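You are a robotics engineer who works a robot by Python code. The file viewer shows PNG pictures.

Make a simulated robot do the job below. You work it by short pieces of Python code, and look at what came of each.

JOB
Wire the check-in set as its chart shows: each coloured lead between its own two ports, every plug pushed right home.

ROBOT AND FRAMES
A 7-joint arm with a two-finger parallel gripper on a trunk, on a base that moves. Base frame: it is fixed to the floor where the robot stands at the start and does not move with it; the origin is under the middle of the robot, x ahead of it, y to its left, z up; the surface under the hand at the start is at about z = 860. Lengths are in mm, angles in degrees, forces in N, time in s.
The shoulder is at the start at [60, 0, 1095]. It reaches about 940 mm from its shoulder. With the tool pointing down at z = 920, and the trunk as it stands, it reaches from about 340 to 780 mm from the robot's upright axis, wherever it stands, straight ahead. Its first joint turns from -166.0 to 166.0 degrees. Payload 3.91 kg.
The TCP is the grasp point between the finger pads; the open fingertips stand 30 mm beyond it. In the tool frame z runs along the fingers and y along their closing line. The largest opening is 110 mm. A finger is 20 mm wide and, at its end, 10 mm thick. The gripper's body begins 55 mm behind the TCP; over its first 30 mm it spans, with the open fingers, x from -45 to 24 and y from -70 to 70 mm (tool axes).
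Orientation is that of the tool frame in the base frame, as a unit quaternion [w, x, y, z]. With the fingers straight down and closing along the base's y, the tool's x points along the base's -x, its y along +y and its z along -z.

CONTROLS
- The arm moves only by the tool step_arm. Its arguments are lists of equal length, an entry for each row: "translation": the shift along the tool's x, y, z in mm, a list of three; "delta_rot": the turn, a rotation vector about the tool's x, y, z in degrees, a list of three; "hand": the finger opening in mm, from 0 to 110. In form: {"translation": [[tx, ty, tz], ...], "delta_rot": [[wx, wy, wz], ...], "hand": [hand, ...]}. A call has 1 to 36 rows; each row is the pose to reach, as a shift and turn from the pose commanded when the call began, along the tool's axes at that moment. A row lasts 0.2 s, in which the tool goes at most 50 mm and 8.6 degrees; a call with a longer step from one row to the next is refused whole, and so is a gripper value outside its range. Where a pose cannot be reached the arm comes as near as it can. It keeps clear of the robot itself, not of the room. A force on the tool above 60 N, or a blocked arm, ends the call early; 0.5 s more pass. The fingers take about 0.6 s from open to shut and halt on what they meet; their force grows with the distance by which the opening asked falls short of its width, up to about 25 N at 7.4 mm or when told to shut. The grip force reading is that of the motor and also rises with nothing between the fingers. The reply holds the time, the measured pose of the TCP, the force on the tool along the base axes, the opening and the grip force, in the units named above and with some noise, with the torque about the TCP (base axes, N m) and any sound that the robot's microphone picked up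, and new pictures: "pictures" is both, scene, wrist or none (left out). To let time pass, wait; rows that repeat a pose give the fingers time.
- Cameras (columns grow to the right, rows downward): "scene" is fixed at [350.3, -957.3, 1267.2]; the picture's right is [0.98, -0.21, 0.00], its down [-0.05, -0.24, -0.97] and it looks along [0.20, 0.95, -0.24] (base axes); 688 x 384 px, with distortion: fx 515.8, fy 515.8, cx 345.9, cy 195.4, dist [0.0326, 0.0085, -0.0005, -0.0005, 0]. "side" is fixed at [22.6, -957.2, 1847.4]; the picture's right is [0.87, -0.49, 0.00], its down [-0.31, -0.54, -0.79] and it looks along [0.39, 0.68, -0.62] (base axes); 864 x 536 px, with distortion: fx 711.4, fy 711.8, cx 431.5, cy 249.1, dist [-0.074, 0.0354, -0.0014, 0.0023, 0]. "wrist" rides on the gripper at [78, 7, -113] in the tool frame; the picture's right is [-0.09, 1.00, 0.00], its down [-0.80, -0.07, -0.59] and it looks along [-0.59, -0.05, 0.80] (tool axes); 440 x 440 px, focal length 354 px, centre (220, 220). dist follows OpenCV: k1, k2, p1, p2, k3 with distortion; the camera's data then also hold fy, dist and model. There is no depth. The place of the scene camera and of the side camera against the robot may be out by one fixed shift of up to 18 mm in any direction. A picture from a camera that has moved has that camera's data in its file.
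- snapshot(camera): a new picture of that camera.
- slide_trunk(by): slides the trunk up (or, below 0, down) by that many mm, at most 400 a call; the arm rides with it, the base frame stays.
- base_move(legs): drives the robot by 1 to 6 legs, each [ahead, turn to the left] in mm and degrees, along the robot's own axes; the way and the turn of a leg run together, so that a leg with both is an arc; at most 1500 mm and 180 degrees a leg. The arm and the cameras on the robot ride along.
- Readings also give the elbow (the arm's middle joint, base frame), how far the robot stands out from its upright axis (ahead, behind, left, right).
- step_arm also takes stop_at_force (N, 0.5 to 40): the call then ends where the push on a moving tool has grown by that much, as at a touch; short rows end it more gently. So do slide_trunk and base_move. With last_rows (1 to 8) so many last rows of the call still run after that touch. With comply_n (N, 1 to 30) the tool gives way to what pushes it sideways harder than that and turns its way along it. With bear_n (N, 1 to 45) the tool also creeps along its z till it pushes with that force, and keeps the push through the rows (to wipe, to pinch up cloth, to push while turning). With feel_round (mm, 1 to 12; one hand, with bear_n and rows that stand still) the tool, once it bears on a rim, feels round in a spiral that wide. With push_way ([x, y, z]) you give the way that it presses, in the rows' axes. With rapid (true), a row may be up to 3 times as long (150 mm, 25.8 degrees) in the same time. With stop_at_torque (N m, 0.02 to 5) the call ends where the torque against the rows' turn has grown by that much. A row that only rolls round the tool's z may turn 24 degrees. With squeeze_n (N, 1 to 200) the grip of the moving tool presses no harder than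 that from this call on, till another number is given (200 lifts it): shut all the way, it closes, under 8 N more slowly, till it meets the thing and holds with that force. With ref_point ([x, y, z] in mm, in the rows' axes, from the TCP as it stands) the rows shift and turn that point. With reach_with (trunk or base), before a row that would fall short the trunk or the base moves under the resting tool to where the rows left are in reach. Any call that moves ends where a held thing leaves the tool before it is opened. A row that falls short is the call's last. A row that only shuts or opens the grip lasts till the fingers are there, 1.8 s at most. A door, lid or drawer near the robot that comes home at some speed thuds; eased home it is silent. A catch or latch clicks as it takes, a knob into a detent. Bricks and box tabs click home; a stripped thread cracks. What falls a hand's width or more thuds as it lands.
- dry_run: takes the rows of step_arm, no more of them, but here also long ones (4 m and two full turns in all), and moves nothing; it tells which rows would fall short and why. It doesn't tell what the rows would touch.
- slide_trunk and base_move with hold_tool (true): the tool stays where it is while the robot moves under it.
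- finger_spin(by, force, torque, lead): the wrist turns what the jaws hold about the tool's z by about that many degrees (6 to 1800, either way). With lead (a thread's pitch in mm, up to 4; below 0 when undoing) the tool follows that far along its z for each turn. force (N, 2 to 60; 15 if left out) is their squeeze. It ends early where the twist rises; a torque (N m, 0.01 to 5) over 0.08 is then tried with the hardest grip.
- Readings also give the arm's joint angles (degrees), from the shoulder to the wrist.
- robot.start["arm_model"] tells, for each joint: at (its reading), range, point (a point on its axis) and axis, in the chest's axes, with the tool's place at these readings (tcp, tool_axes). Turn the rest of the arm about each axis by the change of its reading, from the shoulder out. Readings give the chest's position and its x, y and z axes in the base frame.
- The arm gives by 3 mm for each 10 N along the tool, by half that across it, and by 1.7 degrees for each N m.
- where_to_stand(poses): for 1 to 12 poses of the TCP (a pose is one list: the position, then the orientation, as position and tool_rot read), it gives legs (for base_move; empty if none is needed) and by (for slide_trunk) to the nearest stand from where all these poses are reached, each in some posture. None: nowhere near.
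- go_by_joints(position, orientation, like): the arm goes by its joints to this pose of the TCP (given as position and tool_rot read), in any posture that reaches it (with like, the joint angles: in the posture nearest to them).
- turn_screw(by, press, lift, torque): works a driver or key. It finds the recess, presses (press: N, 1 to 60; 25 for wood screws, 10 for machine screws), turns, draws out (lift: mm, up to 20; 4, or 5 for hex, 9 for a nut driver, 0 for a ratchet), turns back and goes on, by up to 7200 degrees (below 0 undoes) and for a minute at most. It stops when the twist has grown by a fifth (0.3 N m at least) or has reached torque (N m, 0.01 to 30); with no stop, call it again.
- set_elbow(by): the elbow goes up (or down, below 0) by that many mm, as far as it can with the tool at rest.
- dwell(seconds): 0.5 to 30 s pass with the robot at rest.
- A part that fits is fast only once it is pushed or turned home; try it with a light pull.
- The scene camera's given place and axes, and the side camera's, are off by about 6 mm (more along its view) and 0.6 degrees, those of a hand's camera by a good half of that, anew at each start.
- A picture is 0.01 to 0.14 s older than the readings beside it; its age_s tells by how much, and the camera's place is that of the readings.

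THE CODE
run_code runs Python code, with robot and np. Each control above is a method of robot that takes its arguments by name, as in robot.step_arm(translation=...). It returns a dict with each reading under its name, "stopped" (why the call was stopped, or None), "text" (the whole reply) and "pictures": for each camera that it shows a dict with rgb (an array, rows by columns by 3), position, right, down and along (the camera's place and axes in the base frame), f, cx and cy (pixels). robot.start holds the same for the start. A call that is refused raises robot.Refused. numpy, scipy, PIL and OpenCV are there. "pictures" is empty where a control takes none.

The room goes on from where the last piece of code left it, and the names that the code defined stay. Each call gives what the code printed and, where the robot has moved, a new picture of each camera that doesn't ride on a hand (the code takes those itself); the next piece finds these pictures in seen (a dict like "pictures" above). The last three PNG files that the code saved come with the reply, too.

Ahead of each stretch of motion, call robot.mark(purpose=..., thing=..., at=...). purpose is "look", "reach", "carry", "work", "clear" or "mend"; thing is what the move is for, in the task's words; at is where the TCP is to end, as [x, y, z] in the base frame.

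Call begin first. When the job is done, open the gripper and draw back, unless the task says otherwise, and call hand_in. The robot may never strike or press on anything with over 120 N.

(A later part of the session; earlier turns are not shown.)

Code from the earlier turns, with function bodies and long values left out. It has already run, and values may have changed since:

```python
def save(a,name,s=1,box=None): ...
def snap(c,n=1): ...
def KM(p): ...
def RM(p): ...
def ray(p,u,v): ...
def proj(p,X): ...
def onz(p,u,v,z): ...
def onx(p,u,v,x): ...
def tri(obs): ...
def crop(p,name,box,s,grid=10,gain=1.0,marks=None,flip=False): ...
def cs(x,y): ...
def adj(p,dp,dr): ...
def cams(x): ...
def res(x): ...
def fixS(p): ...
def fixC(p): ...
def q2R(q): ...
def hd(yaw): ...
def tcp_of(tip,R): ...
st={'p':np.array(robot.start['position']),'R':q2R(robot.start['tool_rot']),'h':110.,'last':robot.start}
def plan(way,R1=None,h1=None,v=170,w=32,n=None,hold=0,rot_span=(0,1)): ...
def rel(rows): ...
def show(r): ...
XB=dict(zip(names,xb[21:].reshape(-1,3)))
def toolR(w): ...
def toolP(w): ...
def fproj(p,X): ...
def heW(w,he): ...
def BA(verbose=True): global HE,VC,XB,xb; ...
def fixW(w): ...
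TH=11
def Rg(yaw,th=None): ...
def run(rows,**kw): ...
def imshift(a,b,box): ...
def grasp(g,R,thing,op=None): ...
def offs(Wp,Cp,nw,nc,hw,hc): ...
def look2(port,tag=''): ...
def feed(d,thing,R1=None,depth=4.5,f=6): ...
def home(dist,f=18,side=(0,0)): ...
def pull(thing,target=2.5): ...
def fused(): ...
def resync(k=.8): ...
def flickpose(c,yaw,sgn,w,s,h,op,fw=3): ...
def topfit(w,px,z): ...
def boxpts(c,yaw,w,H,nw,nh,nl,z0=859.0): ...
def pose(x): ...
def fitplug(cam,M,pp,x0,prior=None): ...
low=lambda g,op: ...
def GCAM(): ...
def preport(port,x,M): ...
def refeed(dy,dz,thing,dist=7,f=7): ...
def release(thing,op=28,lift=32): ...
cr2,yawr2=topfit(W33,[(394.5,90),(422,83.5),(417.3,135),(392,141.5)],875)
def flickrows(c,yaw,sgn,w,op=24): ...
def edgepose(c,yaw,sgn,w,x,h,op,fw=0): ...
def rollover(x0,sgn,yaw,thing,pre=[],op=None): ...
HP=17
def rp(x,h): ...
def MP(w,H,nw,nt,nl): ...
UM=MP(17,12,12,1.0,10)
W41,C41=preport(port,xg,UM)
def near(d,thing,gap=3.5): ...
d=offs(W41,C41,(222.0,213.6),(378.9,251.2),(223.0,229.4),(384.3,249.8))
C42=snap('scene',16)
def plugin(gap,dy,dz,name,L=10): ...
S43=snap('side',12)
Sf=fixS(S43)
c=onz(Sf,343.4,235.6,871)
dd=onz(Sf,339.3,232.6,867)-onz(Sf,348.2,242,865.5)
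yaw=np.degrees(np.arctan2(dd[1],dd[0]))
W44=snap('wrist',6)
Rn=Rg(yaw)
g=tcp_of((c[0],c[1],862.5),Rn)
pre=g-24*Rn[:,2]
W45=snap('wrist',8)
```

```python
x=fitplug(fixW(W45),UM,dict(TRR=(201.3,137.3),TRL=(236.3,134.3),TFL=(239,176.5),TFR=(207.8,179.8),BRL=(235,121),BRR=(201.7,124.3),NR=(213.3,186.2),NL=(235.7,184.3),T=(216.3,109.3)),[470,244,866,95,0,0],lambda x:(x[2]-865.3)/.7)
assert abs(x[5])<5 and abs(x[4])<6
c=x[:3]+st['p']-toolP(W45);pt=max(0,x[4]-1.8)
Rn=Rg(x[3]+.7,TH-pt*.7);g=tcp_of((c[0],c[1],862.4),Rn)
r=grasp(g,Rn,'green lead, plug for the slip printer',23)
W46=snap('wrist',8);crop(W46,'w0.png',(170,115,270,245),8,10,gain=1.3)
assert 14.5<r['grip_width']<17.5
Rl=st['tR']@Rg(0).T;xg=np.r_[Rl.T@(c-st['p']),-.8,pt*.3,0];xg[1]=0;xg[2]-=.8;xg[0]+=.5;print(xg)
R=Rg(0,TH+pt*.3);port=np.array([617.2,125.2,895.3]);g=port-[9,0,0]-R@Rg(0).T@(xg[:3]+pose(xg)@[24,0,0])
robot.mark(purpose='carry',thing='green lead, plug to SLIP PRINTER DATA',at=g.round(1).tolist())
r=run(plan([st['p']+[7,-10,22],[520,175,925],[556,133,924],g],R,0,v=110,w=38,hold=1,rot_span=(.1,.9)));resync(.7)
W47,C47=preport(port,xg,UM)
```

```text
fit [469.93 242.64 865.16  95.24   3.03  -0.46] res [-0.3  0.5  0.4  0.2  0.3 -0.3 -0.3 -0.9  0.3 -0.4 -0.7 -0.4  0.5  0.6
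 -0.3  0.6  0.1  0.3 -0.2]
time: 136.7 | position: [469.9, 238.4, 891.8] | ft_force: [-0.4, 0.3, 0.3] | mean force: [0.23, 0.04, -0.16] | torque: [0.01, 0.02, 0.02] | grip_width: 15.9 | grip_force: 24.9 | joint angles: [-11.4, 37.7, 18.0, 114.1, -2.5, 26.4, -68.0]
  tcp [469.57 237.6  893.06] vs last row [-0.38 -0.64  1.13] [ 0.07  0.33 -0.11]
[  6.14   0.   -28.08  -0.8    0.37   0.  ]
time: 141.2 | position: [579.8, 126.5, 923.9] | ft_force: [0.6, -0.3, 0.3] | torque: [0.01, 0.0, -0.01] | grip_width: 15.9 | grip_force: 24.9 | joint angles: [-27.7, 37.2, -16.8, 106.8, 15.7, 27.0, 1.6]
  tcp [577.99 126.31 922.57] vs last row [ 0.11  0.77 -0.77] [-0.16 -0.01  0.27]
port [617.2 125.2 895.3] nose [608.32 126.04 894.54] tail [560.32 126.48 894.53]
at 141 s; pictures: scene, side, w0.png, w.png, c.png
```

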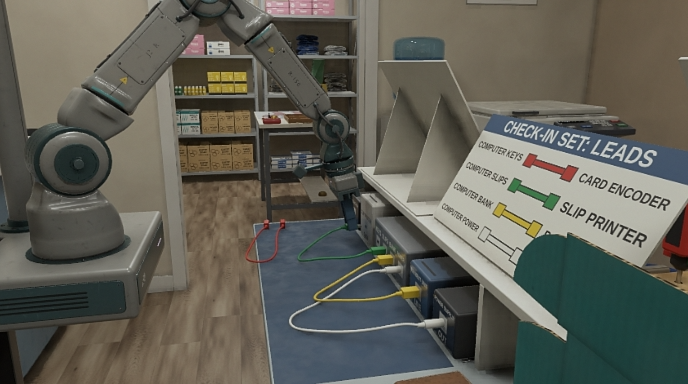

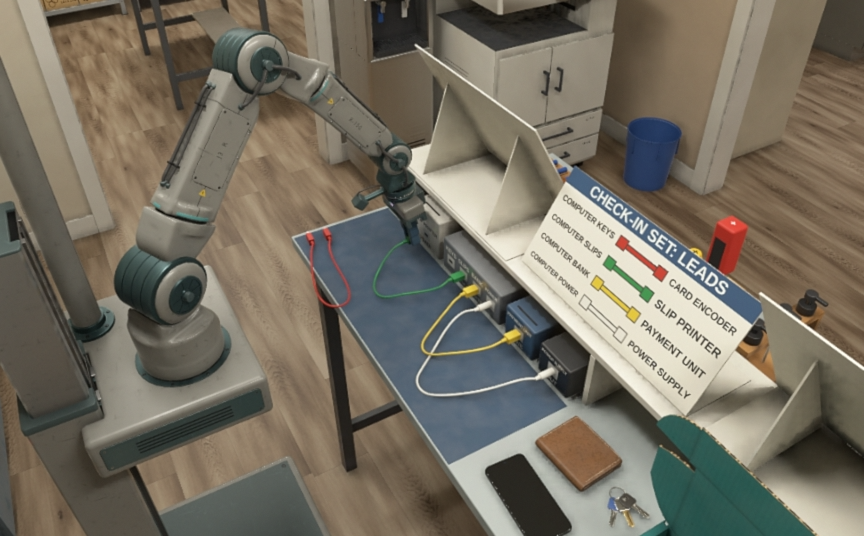

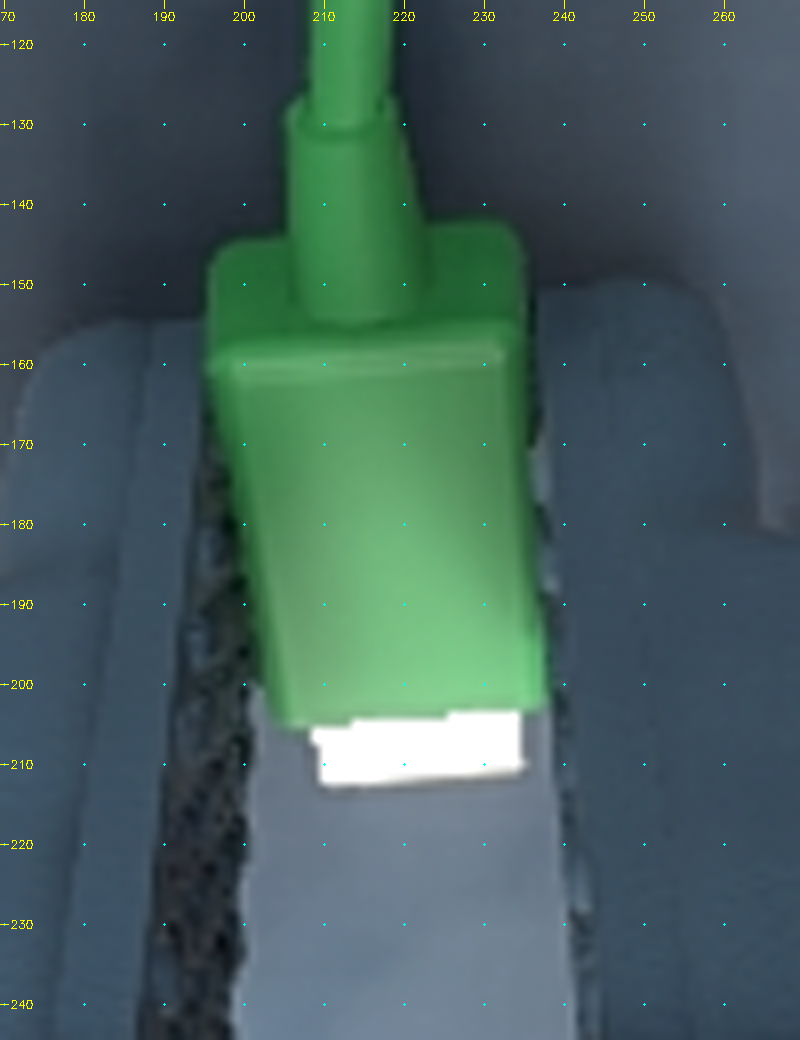

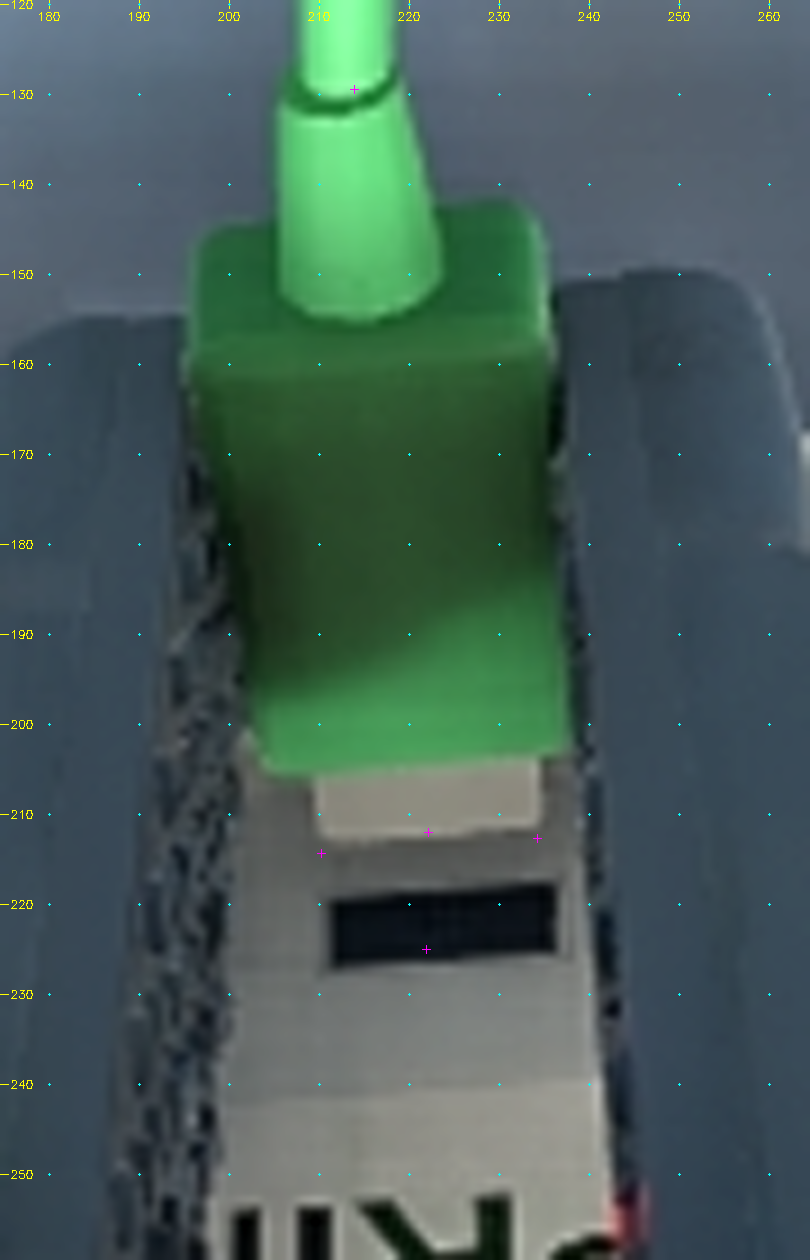

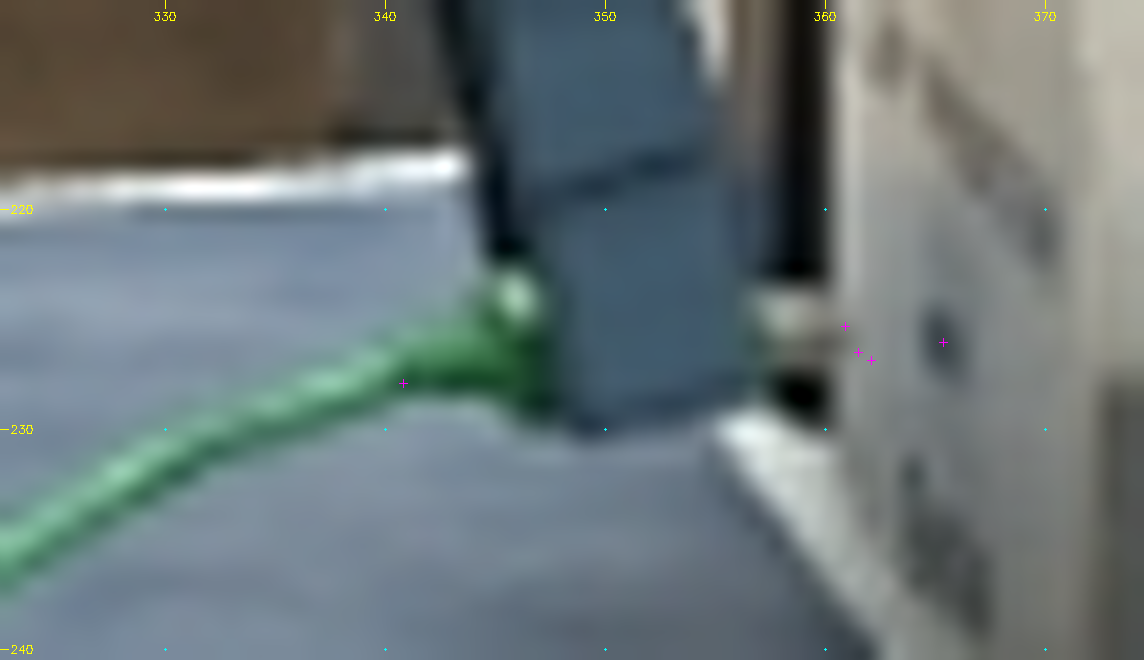

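```python
d=offs(W47,C47,(222.0,210.6),(360.9,225.6),(223.8,222.3),(365.2,226.1))
assert abs(d[1])<3 and abs(d[2])<3
W48=near(d,'green lead, plug into SLIP PRINTER DATA')
C48=snap('scene',20);crop(C48,'c.png',(340,214,375,238),28,10,gain=1.8)
```

```text
nose [605.42 126.15 896.34] [0.7, 0.7] port [616.06 126.29 894.55] [0.5, 0.5] d [10.64  0.14 -1.79] nose in tool [-21.72  -0.22  31.12]
time: 142.5 | position: [587.1, 126.3, 921.0] | ft_force: [-0.9, 0.0, -0.2] | torque: [0.02, 0.0, 0.0] | grip_width: 15.9 | grip_force: 24.9 | joint angles: [-27.2, 38.1, -16.6, 105.4, 15.7, 27.4, 1.5]
  tcp [585.36 127.35 921.24] vs last row [ 0.08  0.96 -0.23] [-0.03  0.12  0.02]
at 143 s; pictures: scene, side, w.png, c.png
```

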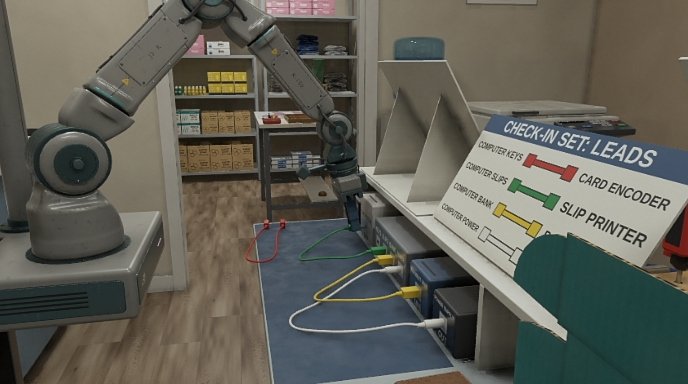

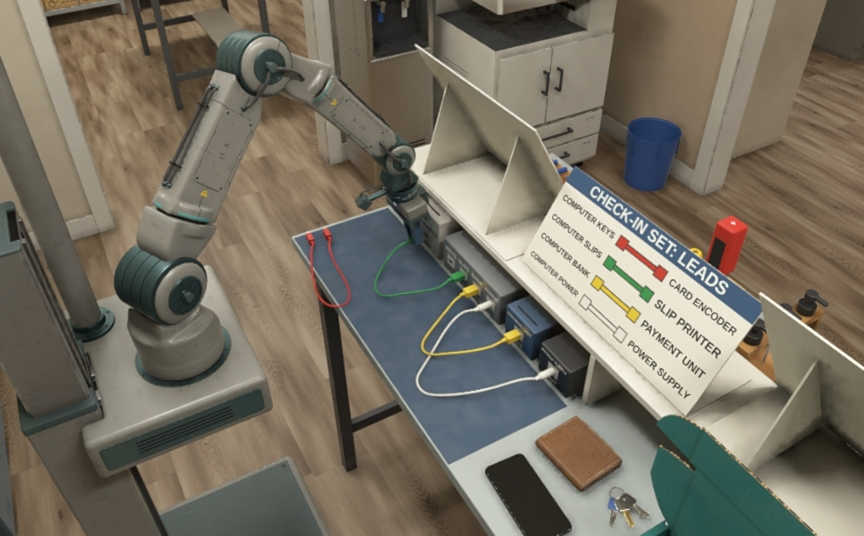

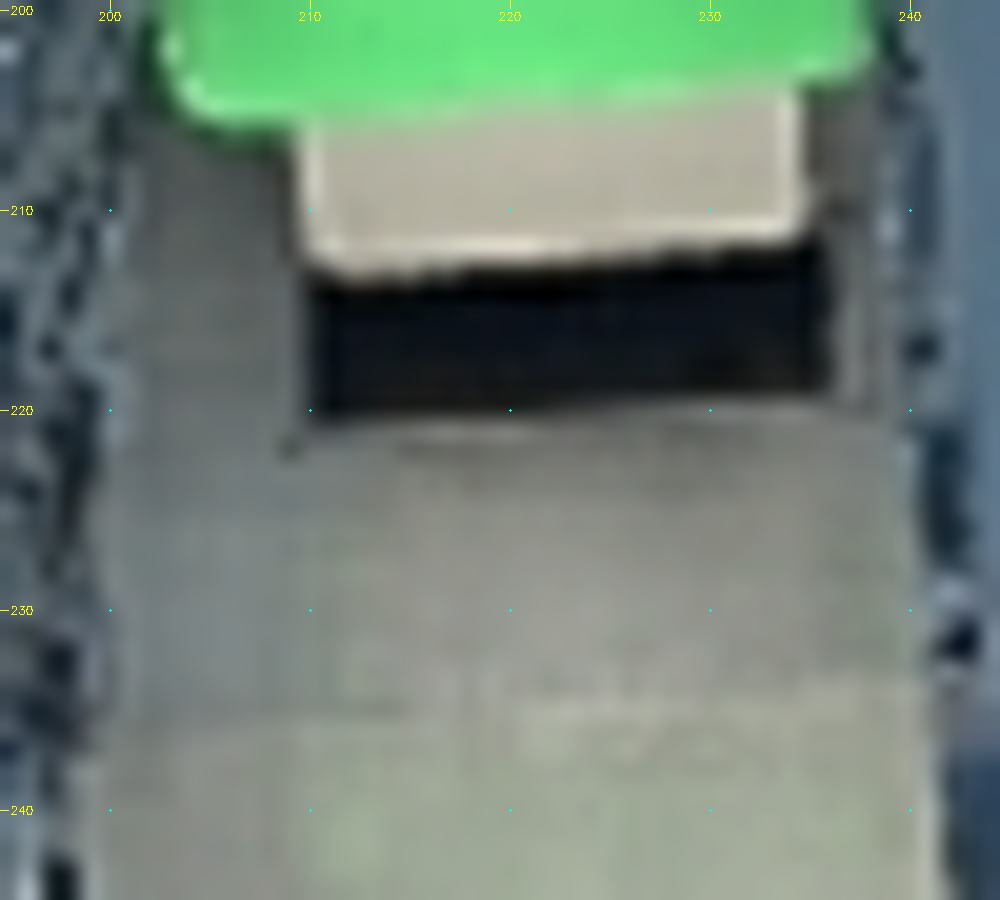

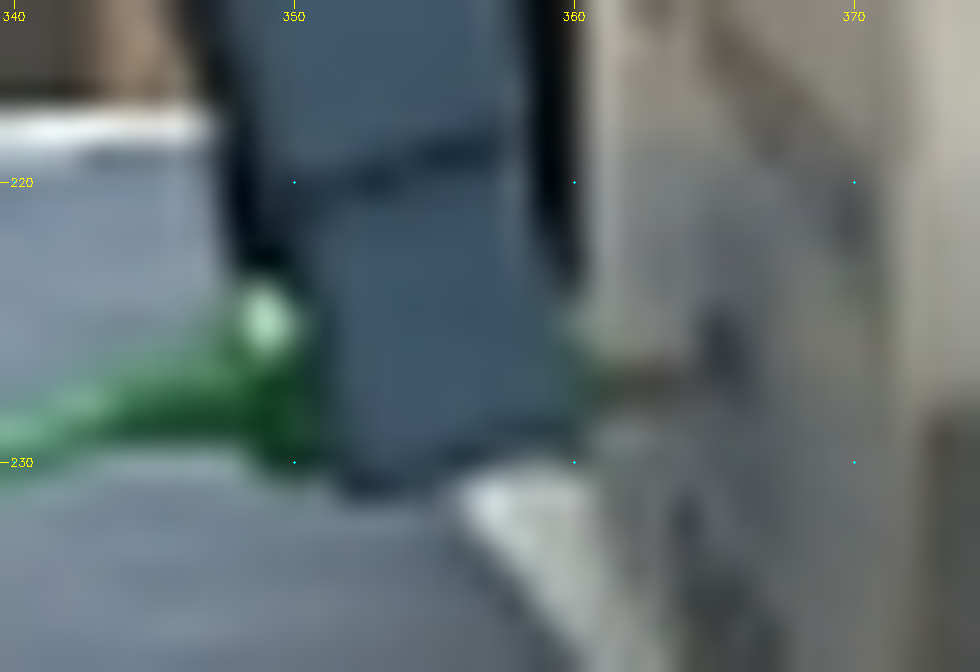

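```python
ok=plugin(3.9,.1,.15,'green lead, plug into SLIP PRINTER DATA')
W49,C49=look2(XB['PRN'])
```

```text
time: 144.2 | position: [593.3, 126.3, 922.6] | ft_force: [-6.8, 0.1, 1.6] | torque: [0.01, 0.09, -0.03] | grip_width: 15.9 | grip_force: 24.8 | joint angles: [-26.8, 38.9, -16.5, 103.7, 15.6, 28.7, 1.5]
  tcp [591.22 126.43 921.6 ] vs last row [-2.95 -0.06 -0.03] [-0.07  0.33  0.05]
depth 2.0
time: 146.0 | position: [599.7, 127.5, 922.3] | ft_force: [-15.5, -2.2, 0.0] | torque: [-0.08, 0.36, -0.08] | grip_width: 15.9 | grip_force: 25.1 | joint angles: [-27.6, 40.2, -18.1, 101.4, 17.3, 30.9, 0.3] | heard: snap
  tcp [598.91 127.39 921.38] vs last row [-6.27  0.91 -0.24] [-0.12  1.04 -0.03]
depth 9.6
time: 147.1 | position: [599.2, 127.4, 921.9] | ft_force: [2.2, -0.5, -0.4] | mean force: [1.17, -0.33, -0.16] | torque: [-0.02, -0.06, -0.04] | grip_width: 15.8 | grip_force: 24.8 | joint angles: [-27.7, 39.6, -17.9, 102.8, 17.4, 28.9, 0.1]
  tcp [598.35 127.94 921.74] vs last row [2.2  1.46 0.11] [-0.03 -0.05  0.02]
panel shift px [0.21 0.77]
at 147 s; pictures: scene, side, w.png, c.png
```

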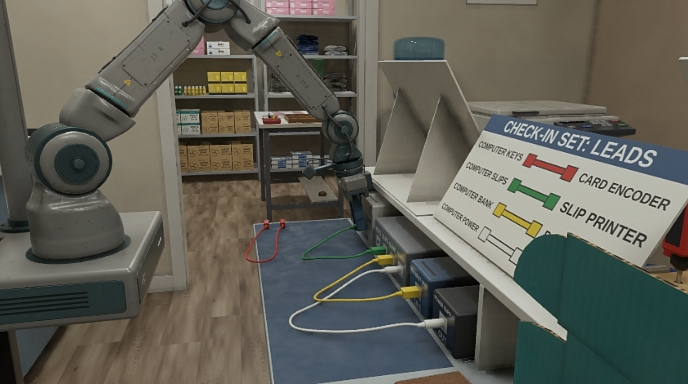

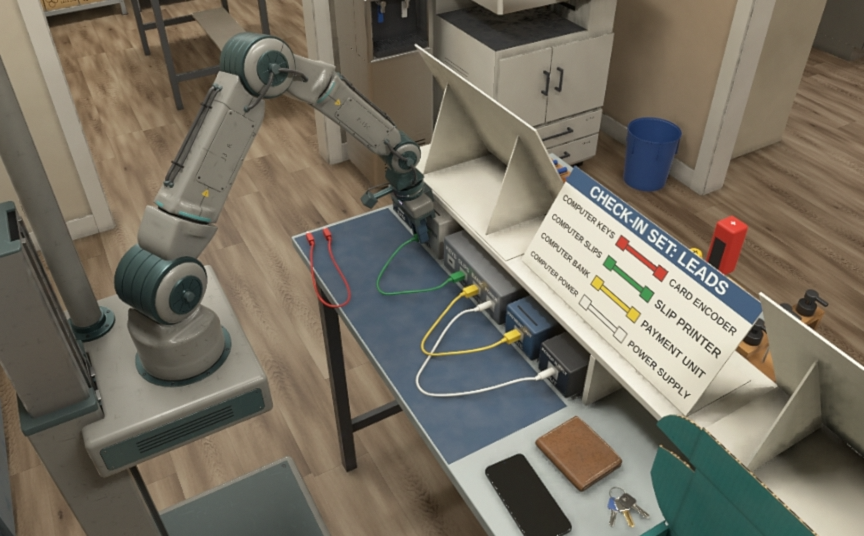

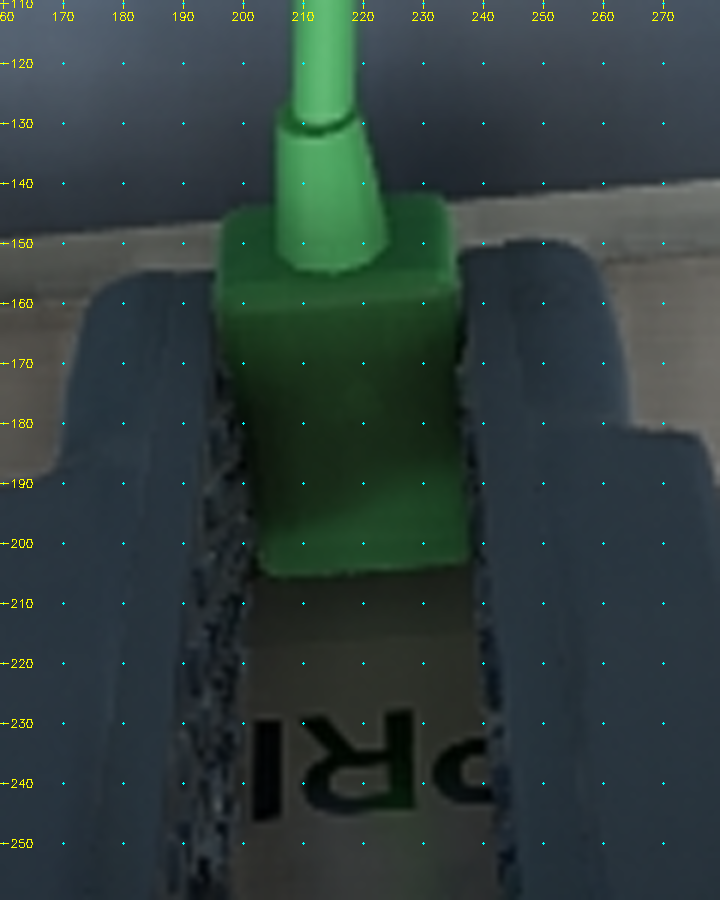

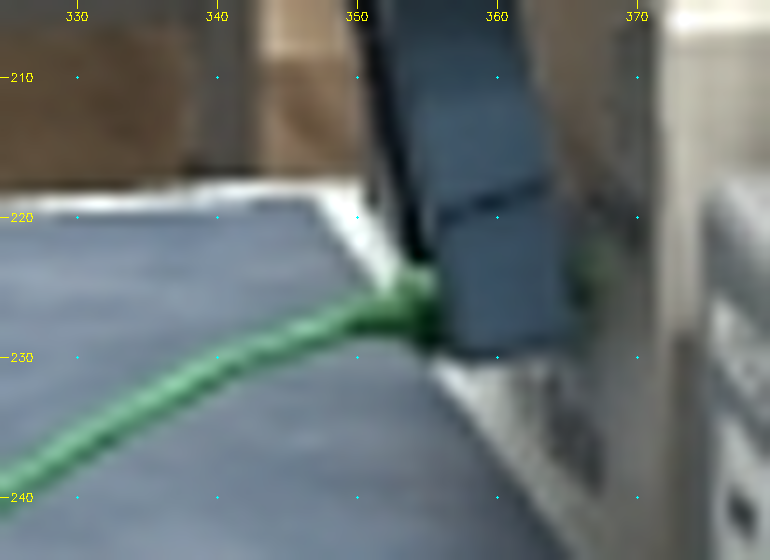

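```python
up=release('green lead, plug in the printer',28)
W50=snap('wrist',6);crop(W50,'w1.png',(0,60,440,280),3,20,marks=proj(fixW(W50),[XB[k] for k in('KEYS','ENC')]))
a=edgepose(cr2,yawr2,1,12,-4.5,25,25,fw=-1);pre=a[0]
robot.mark(purpose='reach',thing='red lead, plug for the computer',at=(pre-[0,0,8]).round(1).tolist())
r=run(plan([[535,165,958],pre+[14,-12,24],pre],a[1],25,v=170,w=40,rot_span=(.08,.95)));resync()
W51=snap('wrist',8);crop(W51,'w.png',(200,70,380,210),7,10,gain=1.2)
```

```text
time: 149.5 | position: [591.7, 125.8, 953.0] | ft_force: [0.8, -0.2, 0.0] | torque: [0.0, 0.03, -0.01] | grip_width: 27.9 | grip_force: 0.0 | joint angles: [-29.2, 35.7, -19.5, 103.6, 15.8, 32.4, 1.5]
  tcp [590.63 127.61 953.21] vs last row [-0.49  1.08  0.21] [-0.05  0.32 -0.04]
time: 153.1 | position: [455.0, 275.5, 916.6] | ft_force: [1.1, 0.2, 0.0] | torque: [-0.01, 0.01, 0.0] | grip_width: 25.0 | grip_force: 0.0 | joint angles: [-19.7, 33.8, 14.0, 114.8, 2.5, 25.6, -56.1]
  tcp [454.62 273.7  915.74] vs last row [ 1.77 -0.48 -0.42] [-0.05 -0.09 -0.02]
at 153 s; pictures: scene, side, w1.png, w.png
```

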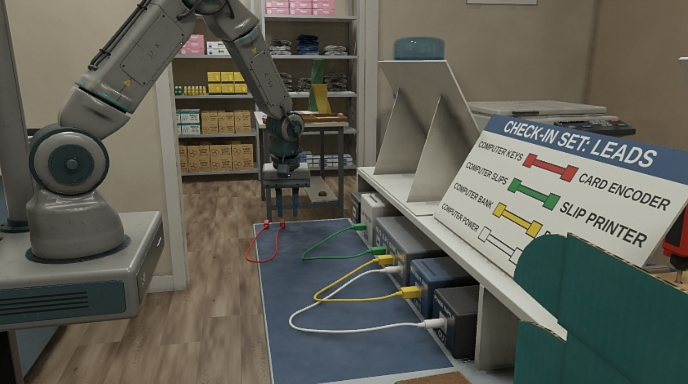

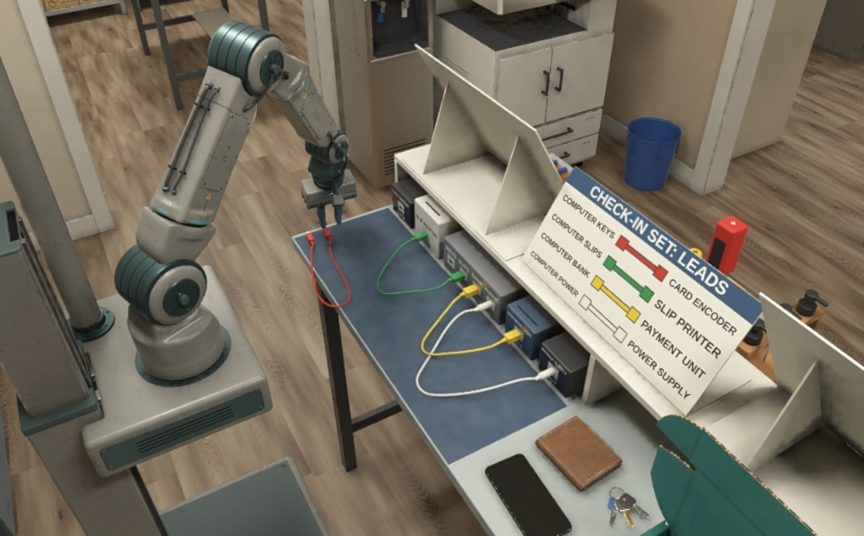

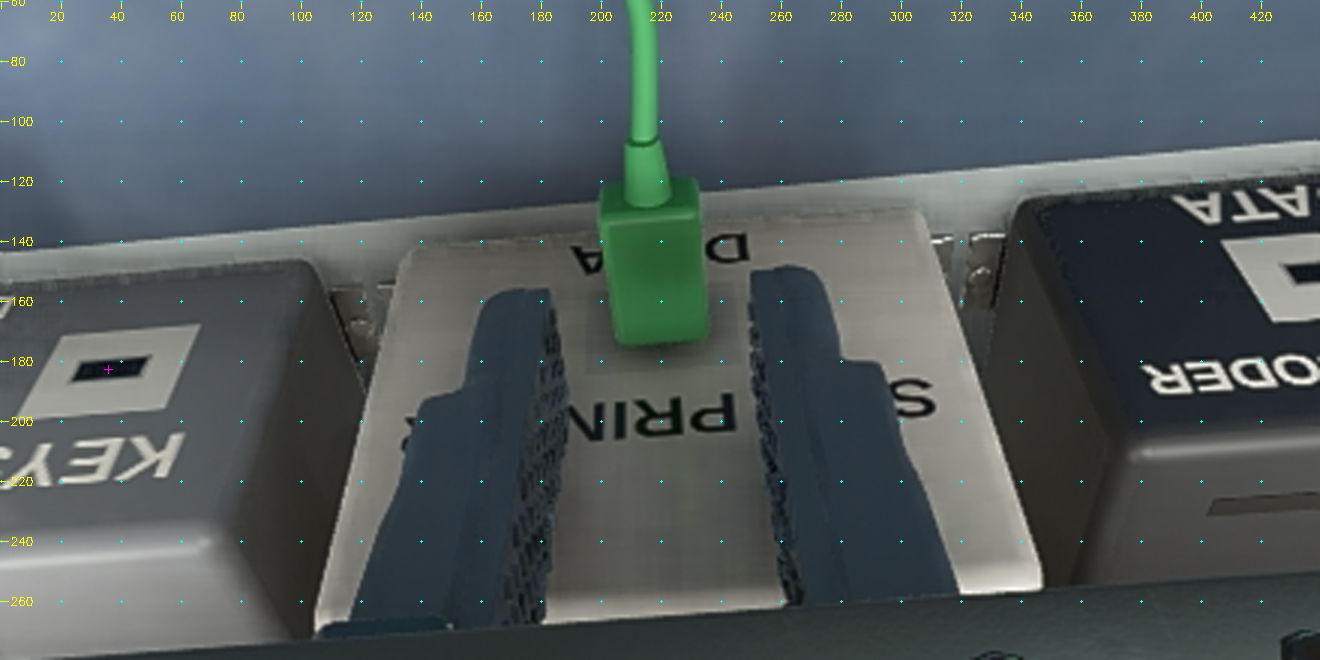

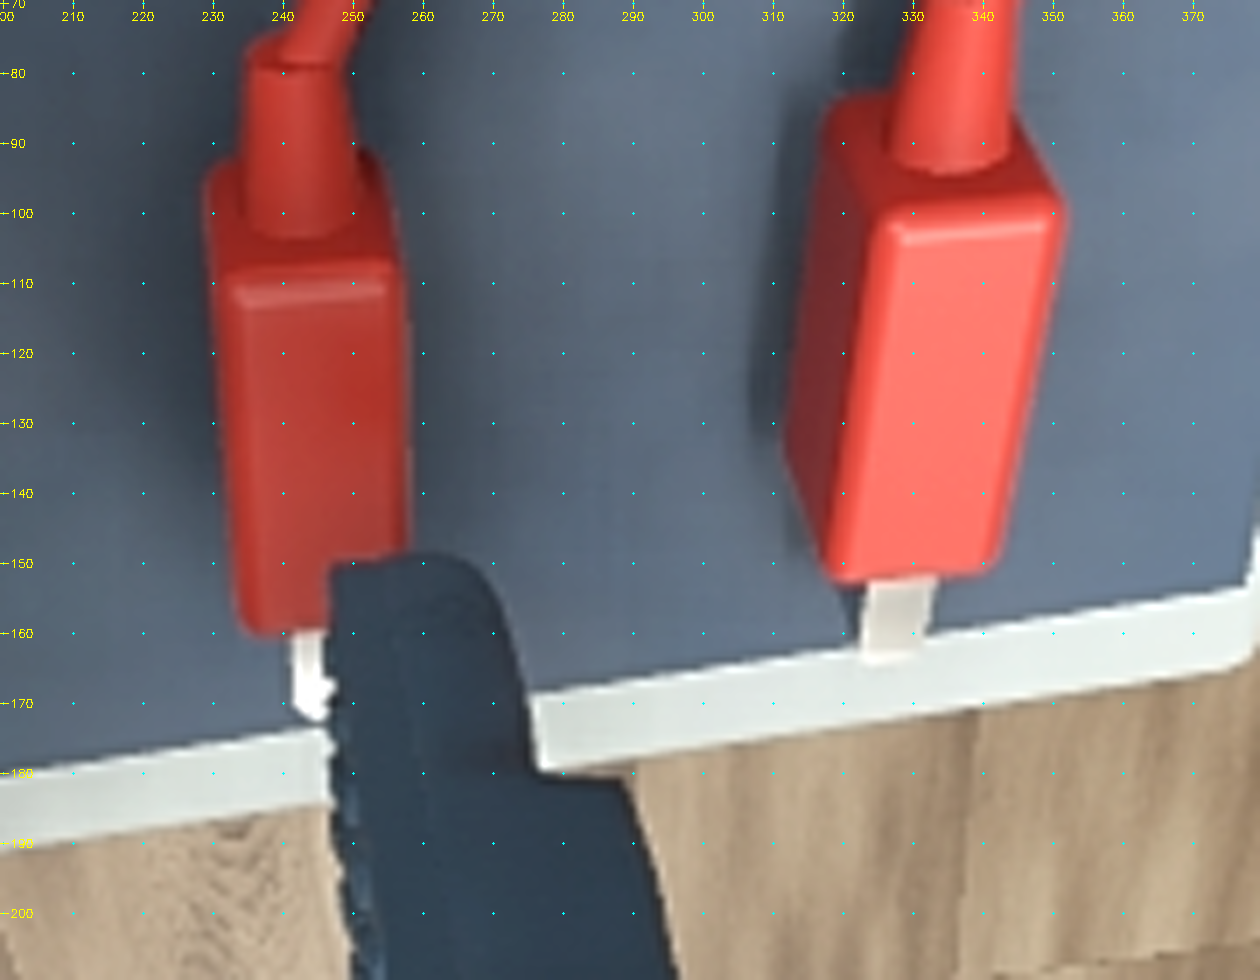

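```python
def rollleft(w,px,thing,xend=13,zc=908.2):
    Wf=fixW(w);Q=np.array([onz(Wf,*a,875.5) for a in px]);c=Q.mean(0);d=(Q[2]+Q[3]-Q[0]-Q[1])/2;yaw=np.degrees(np.arctan2(d[1],d[0]))
    tp,tR=toolP(w),toolR(w);f=onz(Wf,246.4,149.9,(tp+tR@[10,12.5,30])[2]);ft=tR.T@(f-tp)
    L=hd(yaw+90);R=Rg(yaw)
    print('yaw',yaw,'overlap now',(c+6*L-f)@L,'ahead',(f-c)@hd(yaw),ft)
    P0=c+6*L+st['p']-tp-R@ft;P0[2]=zc-HP;op=st['h']
    rp=lambda x,h:(P0+L*x+[0,0,h],R,op)
    robot.mark(purpose='work',thing=thing,at=rp(xend,4.5)[0].round(1).tolist())
    rows=plan([rp(-4.3,18)[0]],R,op,v=30,w=25)+[rp(-4.3,16.5),rp(-4.3,15.4),rp(-2,15.7),rp(.5,15.8),rp(3,15.5),rp(5,15)]
    k=(xend-5)/9
    rows+=[rp(5+k*(x-5),h) for x,h in[(7.5,14.1),(10,12.4),(12,10),(13.3,7.2),(14,4.5)]]
    r=run(rows,stop_at_force=14)
    if not r['stopped']: resync(.6)
    w=snap('wrist',8);crop(w,'w.png',(170,95,290,215),7,10,gain=1.3);crop(w,'w2.png',(0,0,440,300),3,20);return w
W52=rollleft(W51,[(230.3,110),(257.7,108),(258.3,159),(233.3,160.8)],'red lead, roll the plug onto its wide face')
```

```text
yaw 84.46948682653587 overlap now 6.026846379764406 ahead 1.096581178606666 [ 9.94 13.14 30.01]
time: 156.1 | position: [435.5, 275.3, 896.0] | ft_force: [-0.7, -0.4, -0.3] | torque: [-0.04, -0.02, 0.01] | grip_width: 25.0 | grip_force: 0.1 | joint angles: [-21.3, 34.8, 13.6, 118.4, 2.5, 20.7, -54.5]
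  tcp [434.55 273.81 896.11] vs last row [-0.37 -1.46  0.41] [-0.03 -0.2  -0.1 ]
at 156 s; pictures: scene, side, w.png, w2.png
```

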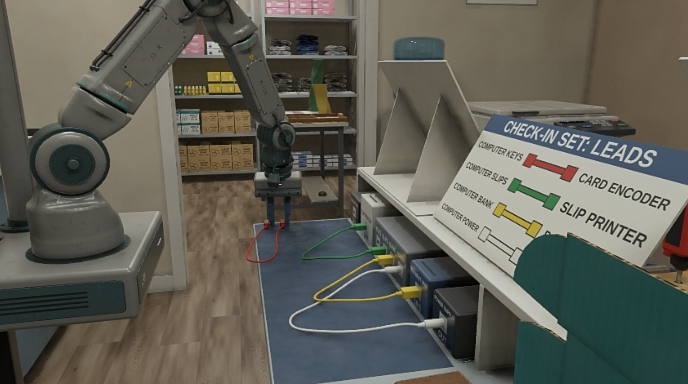

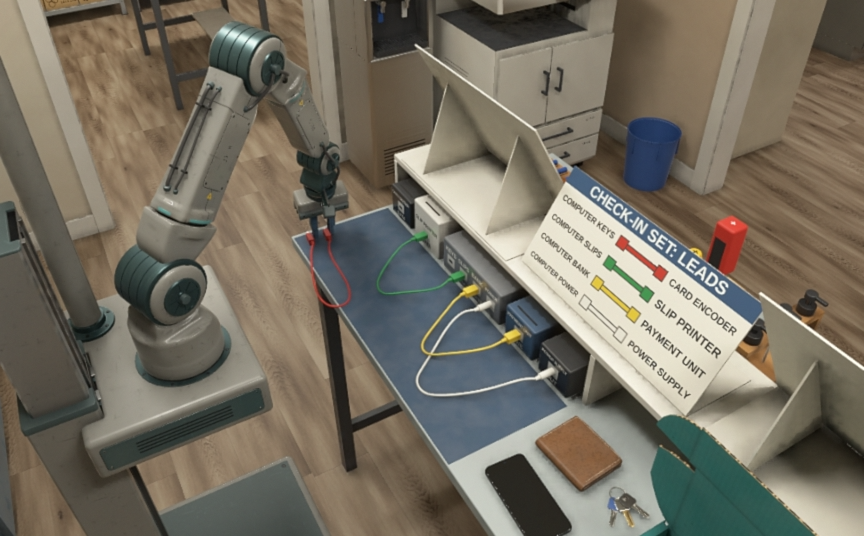

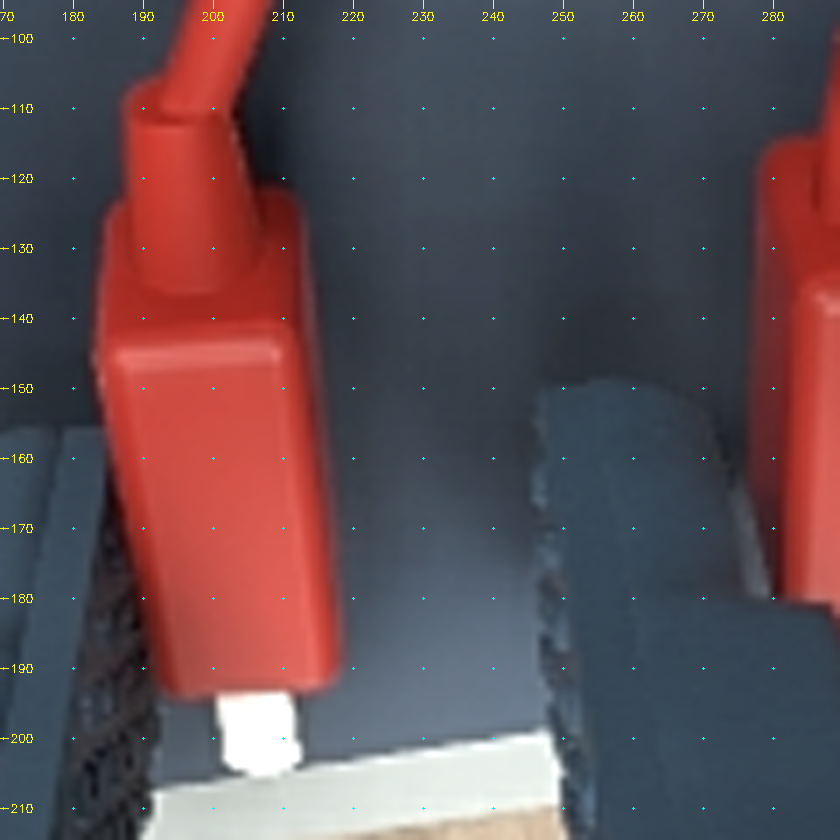

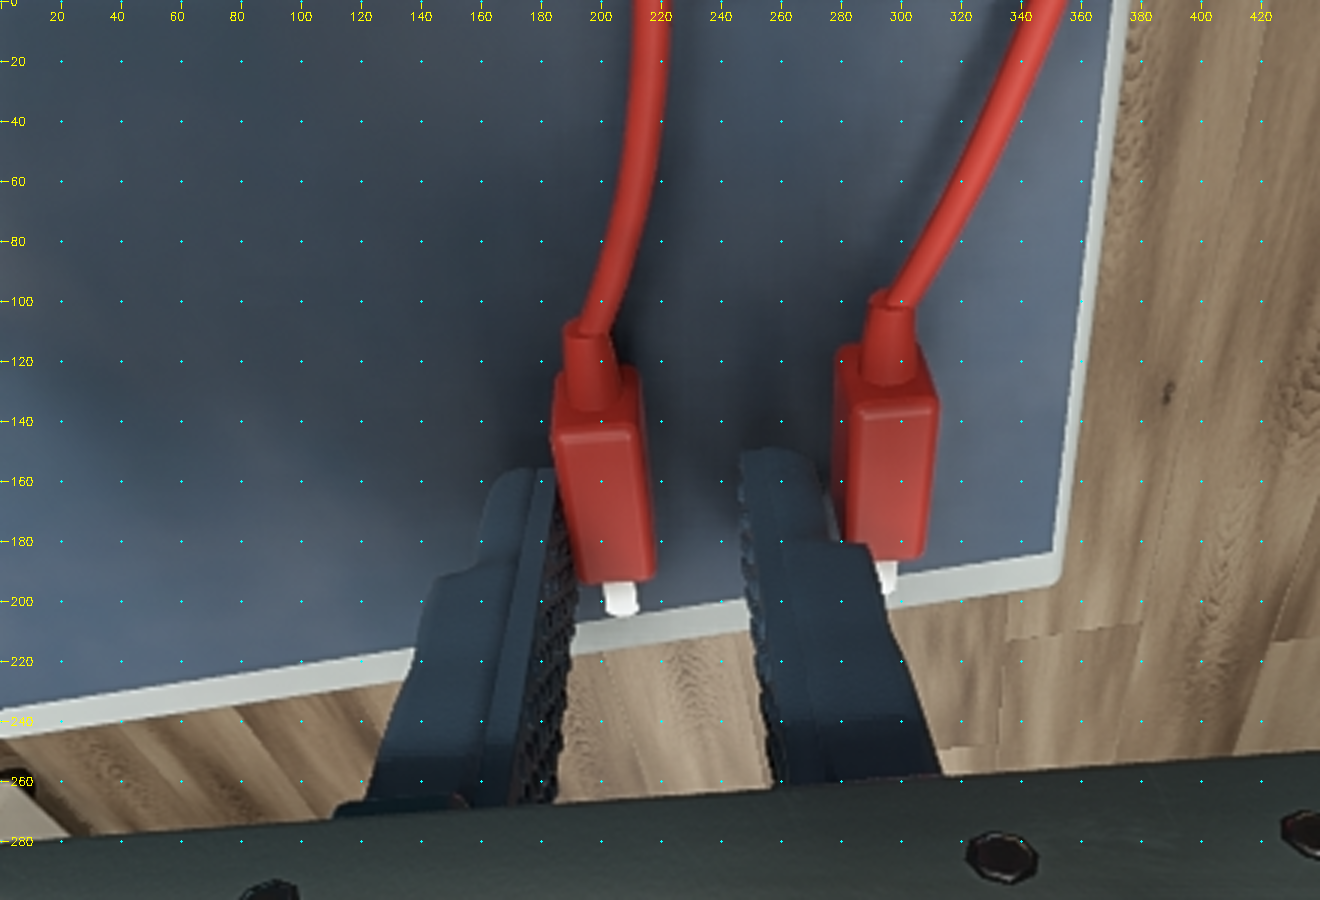

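```python
def rollprep(w,px,zc=908.2):
    Wf=fixW(w);Q=np.array([onz(Wf,*a,875.5) for a in px]);c=Q.mean(0);d=(Q[2]+Q[3]-Q[0]-Q[1])/2;yaw=np.degrees(np.arctan2(d[1],d[0]))
    tp=toolP(w);L=hd(yaw+90);R=Rg(yaw);print(c,yaw)
    P0=c+6*L+st['p']-tp-R@[9.94,13.14,30];P0[2]=zc-HP;op=st['h']
    return lambda x,h:(P0+L*x+[0,0,h],R,op)
rp=rollprep(W52,[(182.7,144.3),(213.3,142.3),(218.3,192.8),(192.3,194.8)])
a=rp(-5,19.5)
robot.mark(purpose='mend',thing='red lead, roll the plug onto its wide face',at=rp(13,4.5)[0].round(1).tolist())
r=run(plan([st['p']+(a[0]-st['p'])*[.45,.45,.95],a[0]],a[1],25,n=6)+[rp(-5,17),rp(-5,15.2),rp(-5,15.2),rp(-5,15.2)])
W53=snap('wrist',8);crop(W53,'w.png',(190,85,310,205),7,10,gain=1.3)
```

```text
[440.45 269.61 875.5 ] 83.64412298590165
time: 158.2 | position: [455.1, 272.8, 909.3] | ft_force: [-0.4, 0.3, 4.3] | mean force: [-0.45, -0.35, 5.22] | torque: [-0.01, 0.12, -0.02] | grip_width: 24.8 | grip_force: 0.3 | joint angles: [-20.8, 34.5, 12.6, 115.2, 4.0, 24.3, -56.6]
  tcp [452.71 273.6  907.24] vs last row [-0.3   0.21  0.84] [-0.04 -0.04  0.12]
at 158 s; pictures: scene, side, w.png
```

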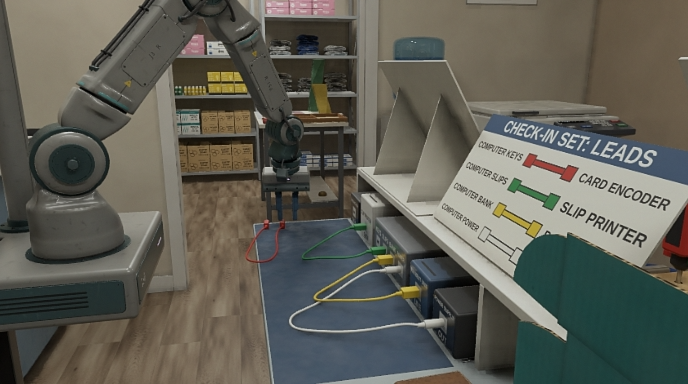

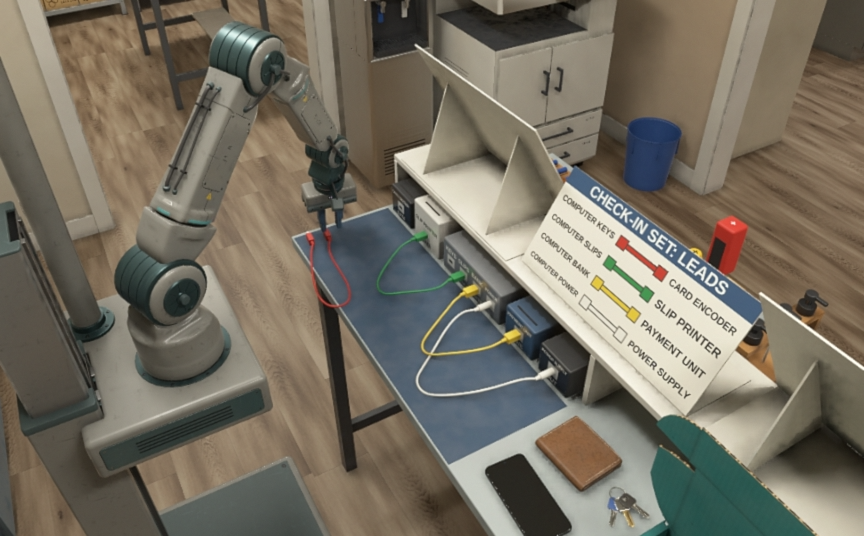

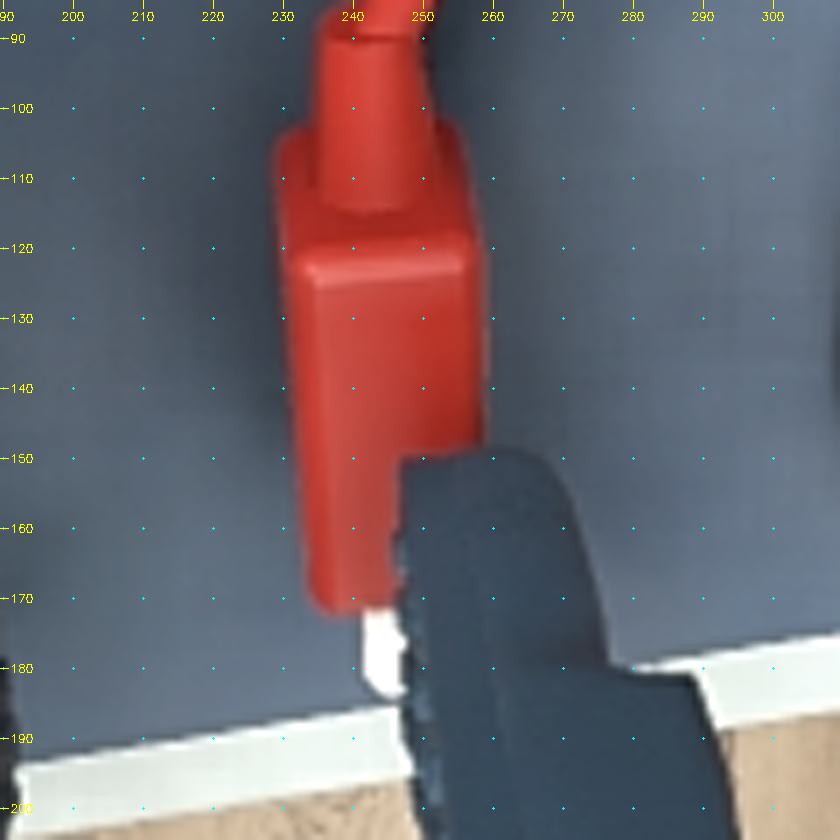

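```python
robot.mark(purpose='work',thing='red lead, roll the plug onto its wide face',at=rp(13,4.5)[0].round(1).tolist())
r=run([rp(-2.5,15.7),rp(0,15.9),rp(2.7,15.6),rp(5.3,14.9),rp(7.6,13.8),rp(7.6,13.8),rp(7.6,13.8)],stop_at_force=14)
W54=snap('wrist',8);crop(W54,'w.png',(180,85,300,205),7,10,gain=1.3);crop(W54,'w2.png',(0,0,440,300),3,20)
```

```text
time: 159.8 | position: [440.7, 274.9, 907.3] | ft_force: [-2.3, -0.3, 4.7] | mean force: [-2.55, -0.18, 6.19] | torque: [-0.08, 0.11, 0.02] | grip_width: 25.3 | grip_force: 0.5 | joint angles: [-21.5, 33.7, 12.8, 117.1, 4.2, 23.2, -55.7]
  tcp [441.56 274.39 907.66] vs last row [ 1.08 -0.4   2.66] [-0.05  0.16  0.12]
at 160 s; pictures: scene, side, w.png, w2.png
```

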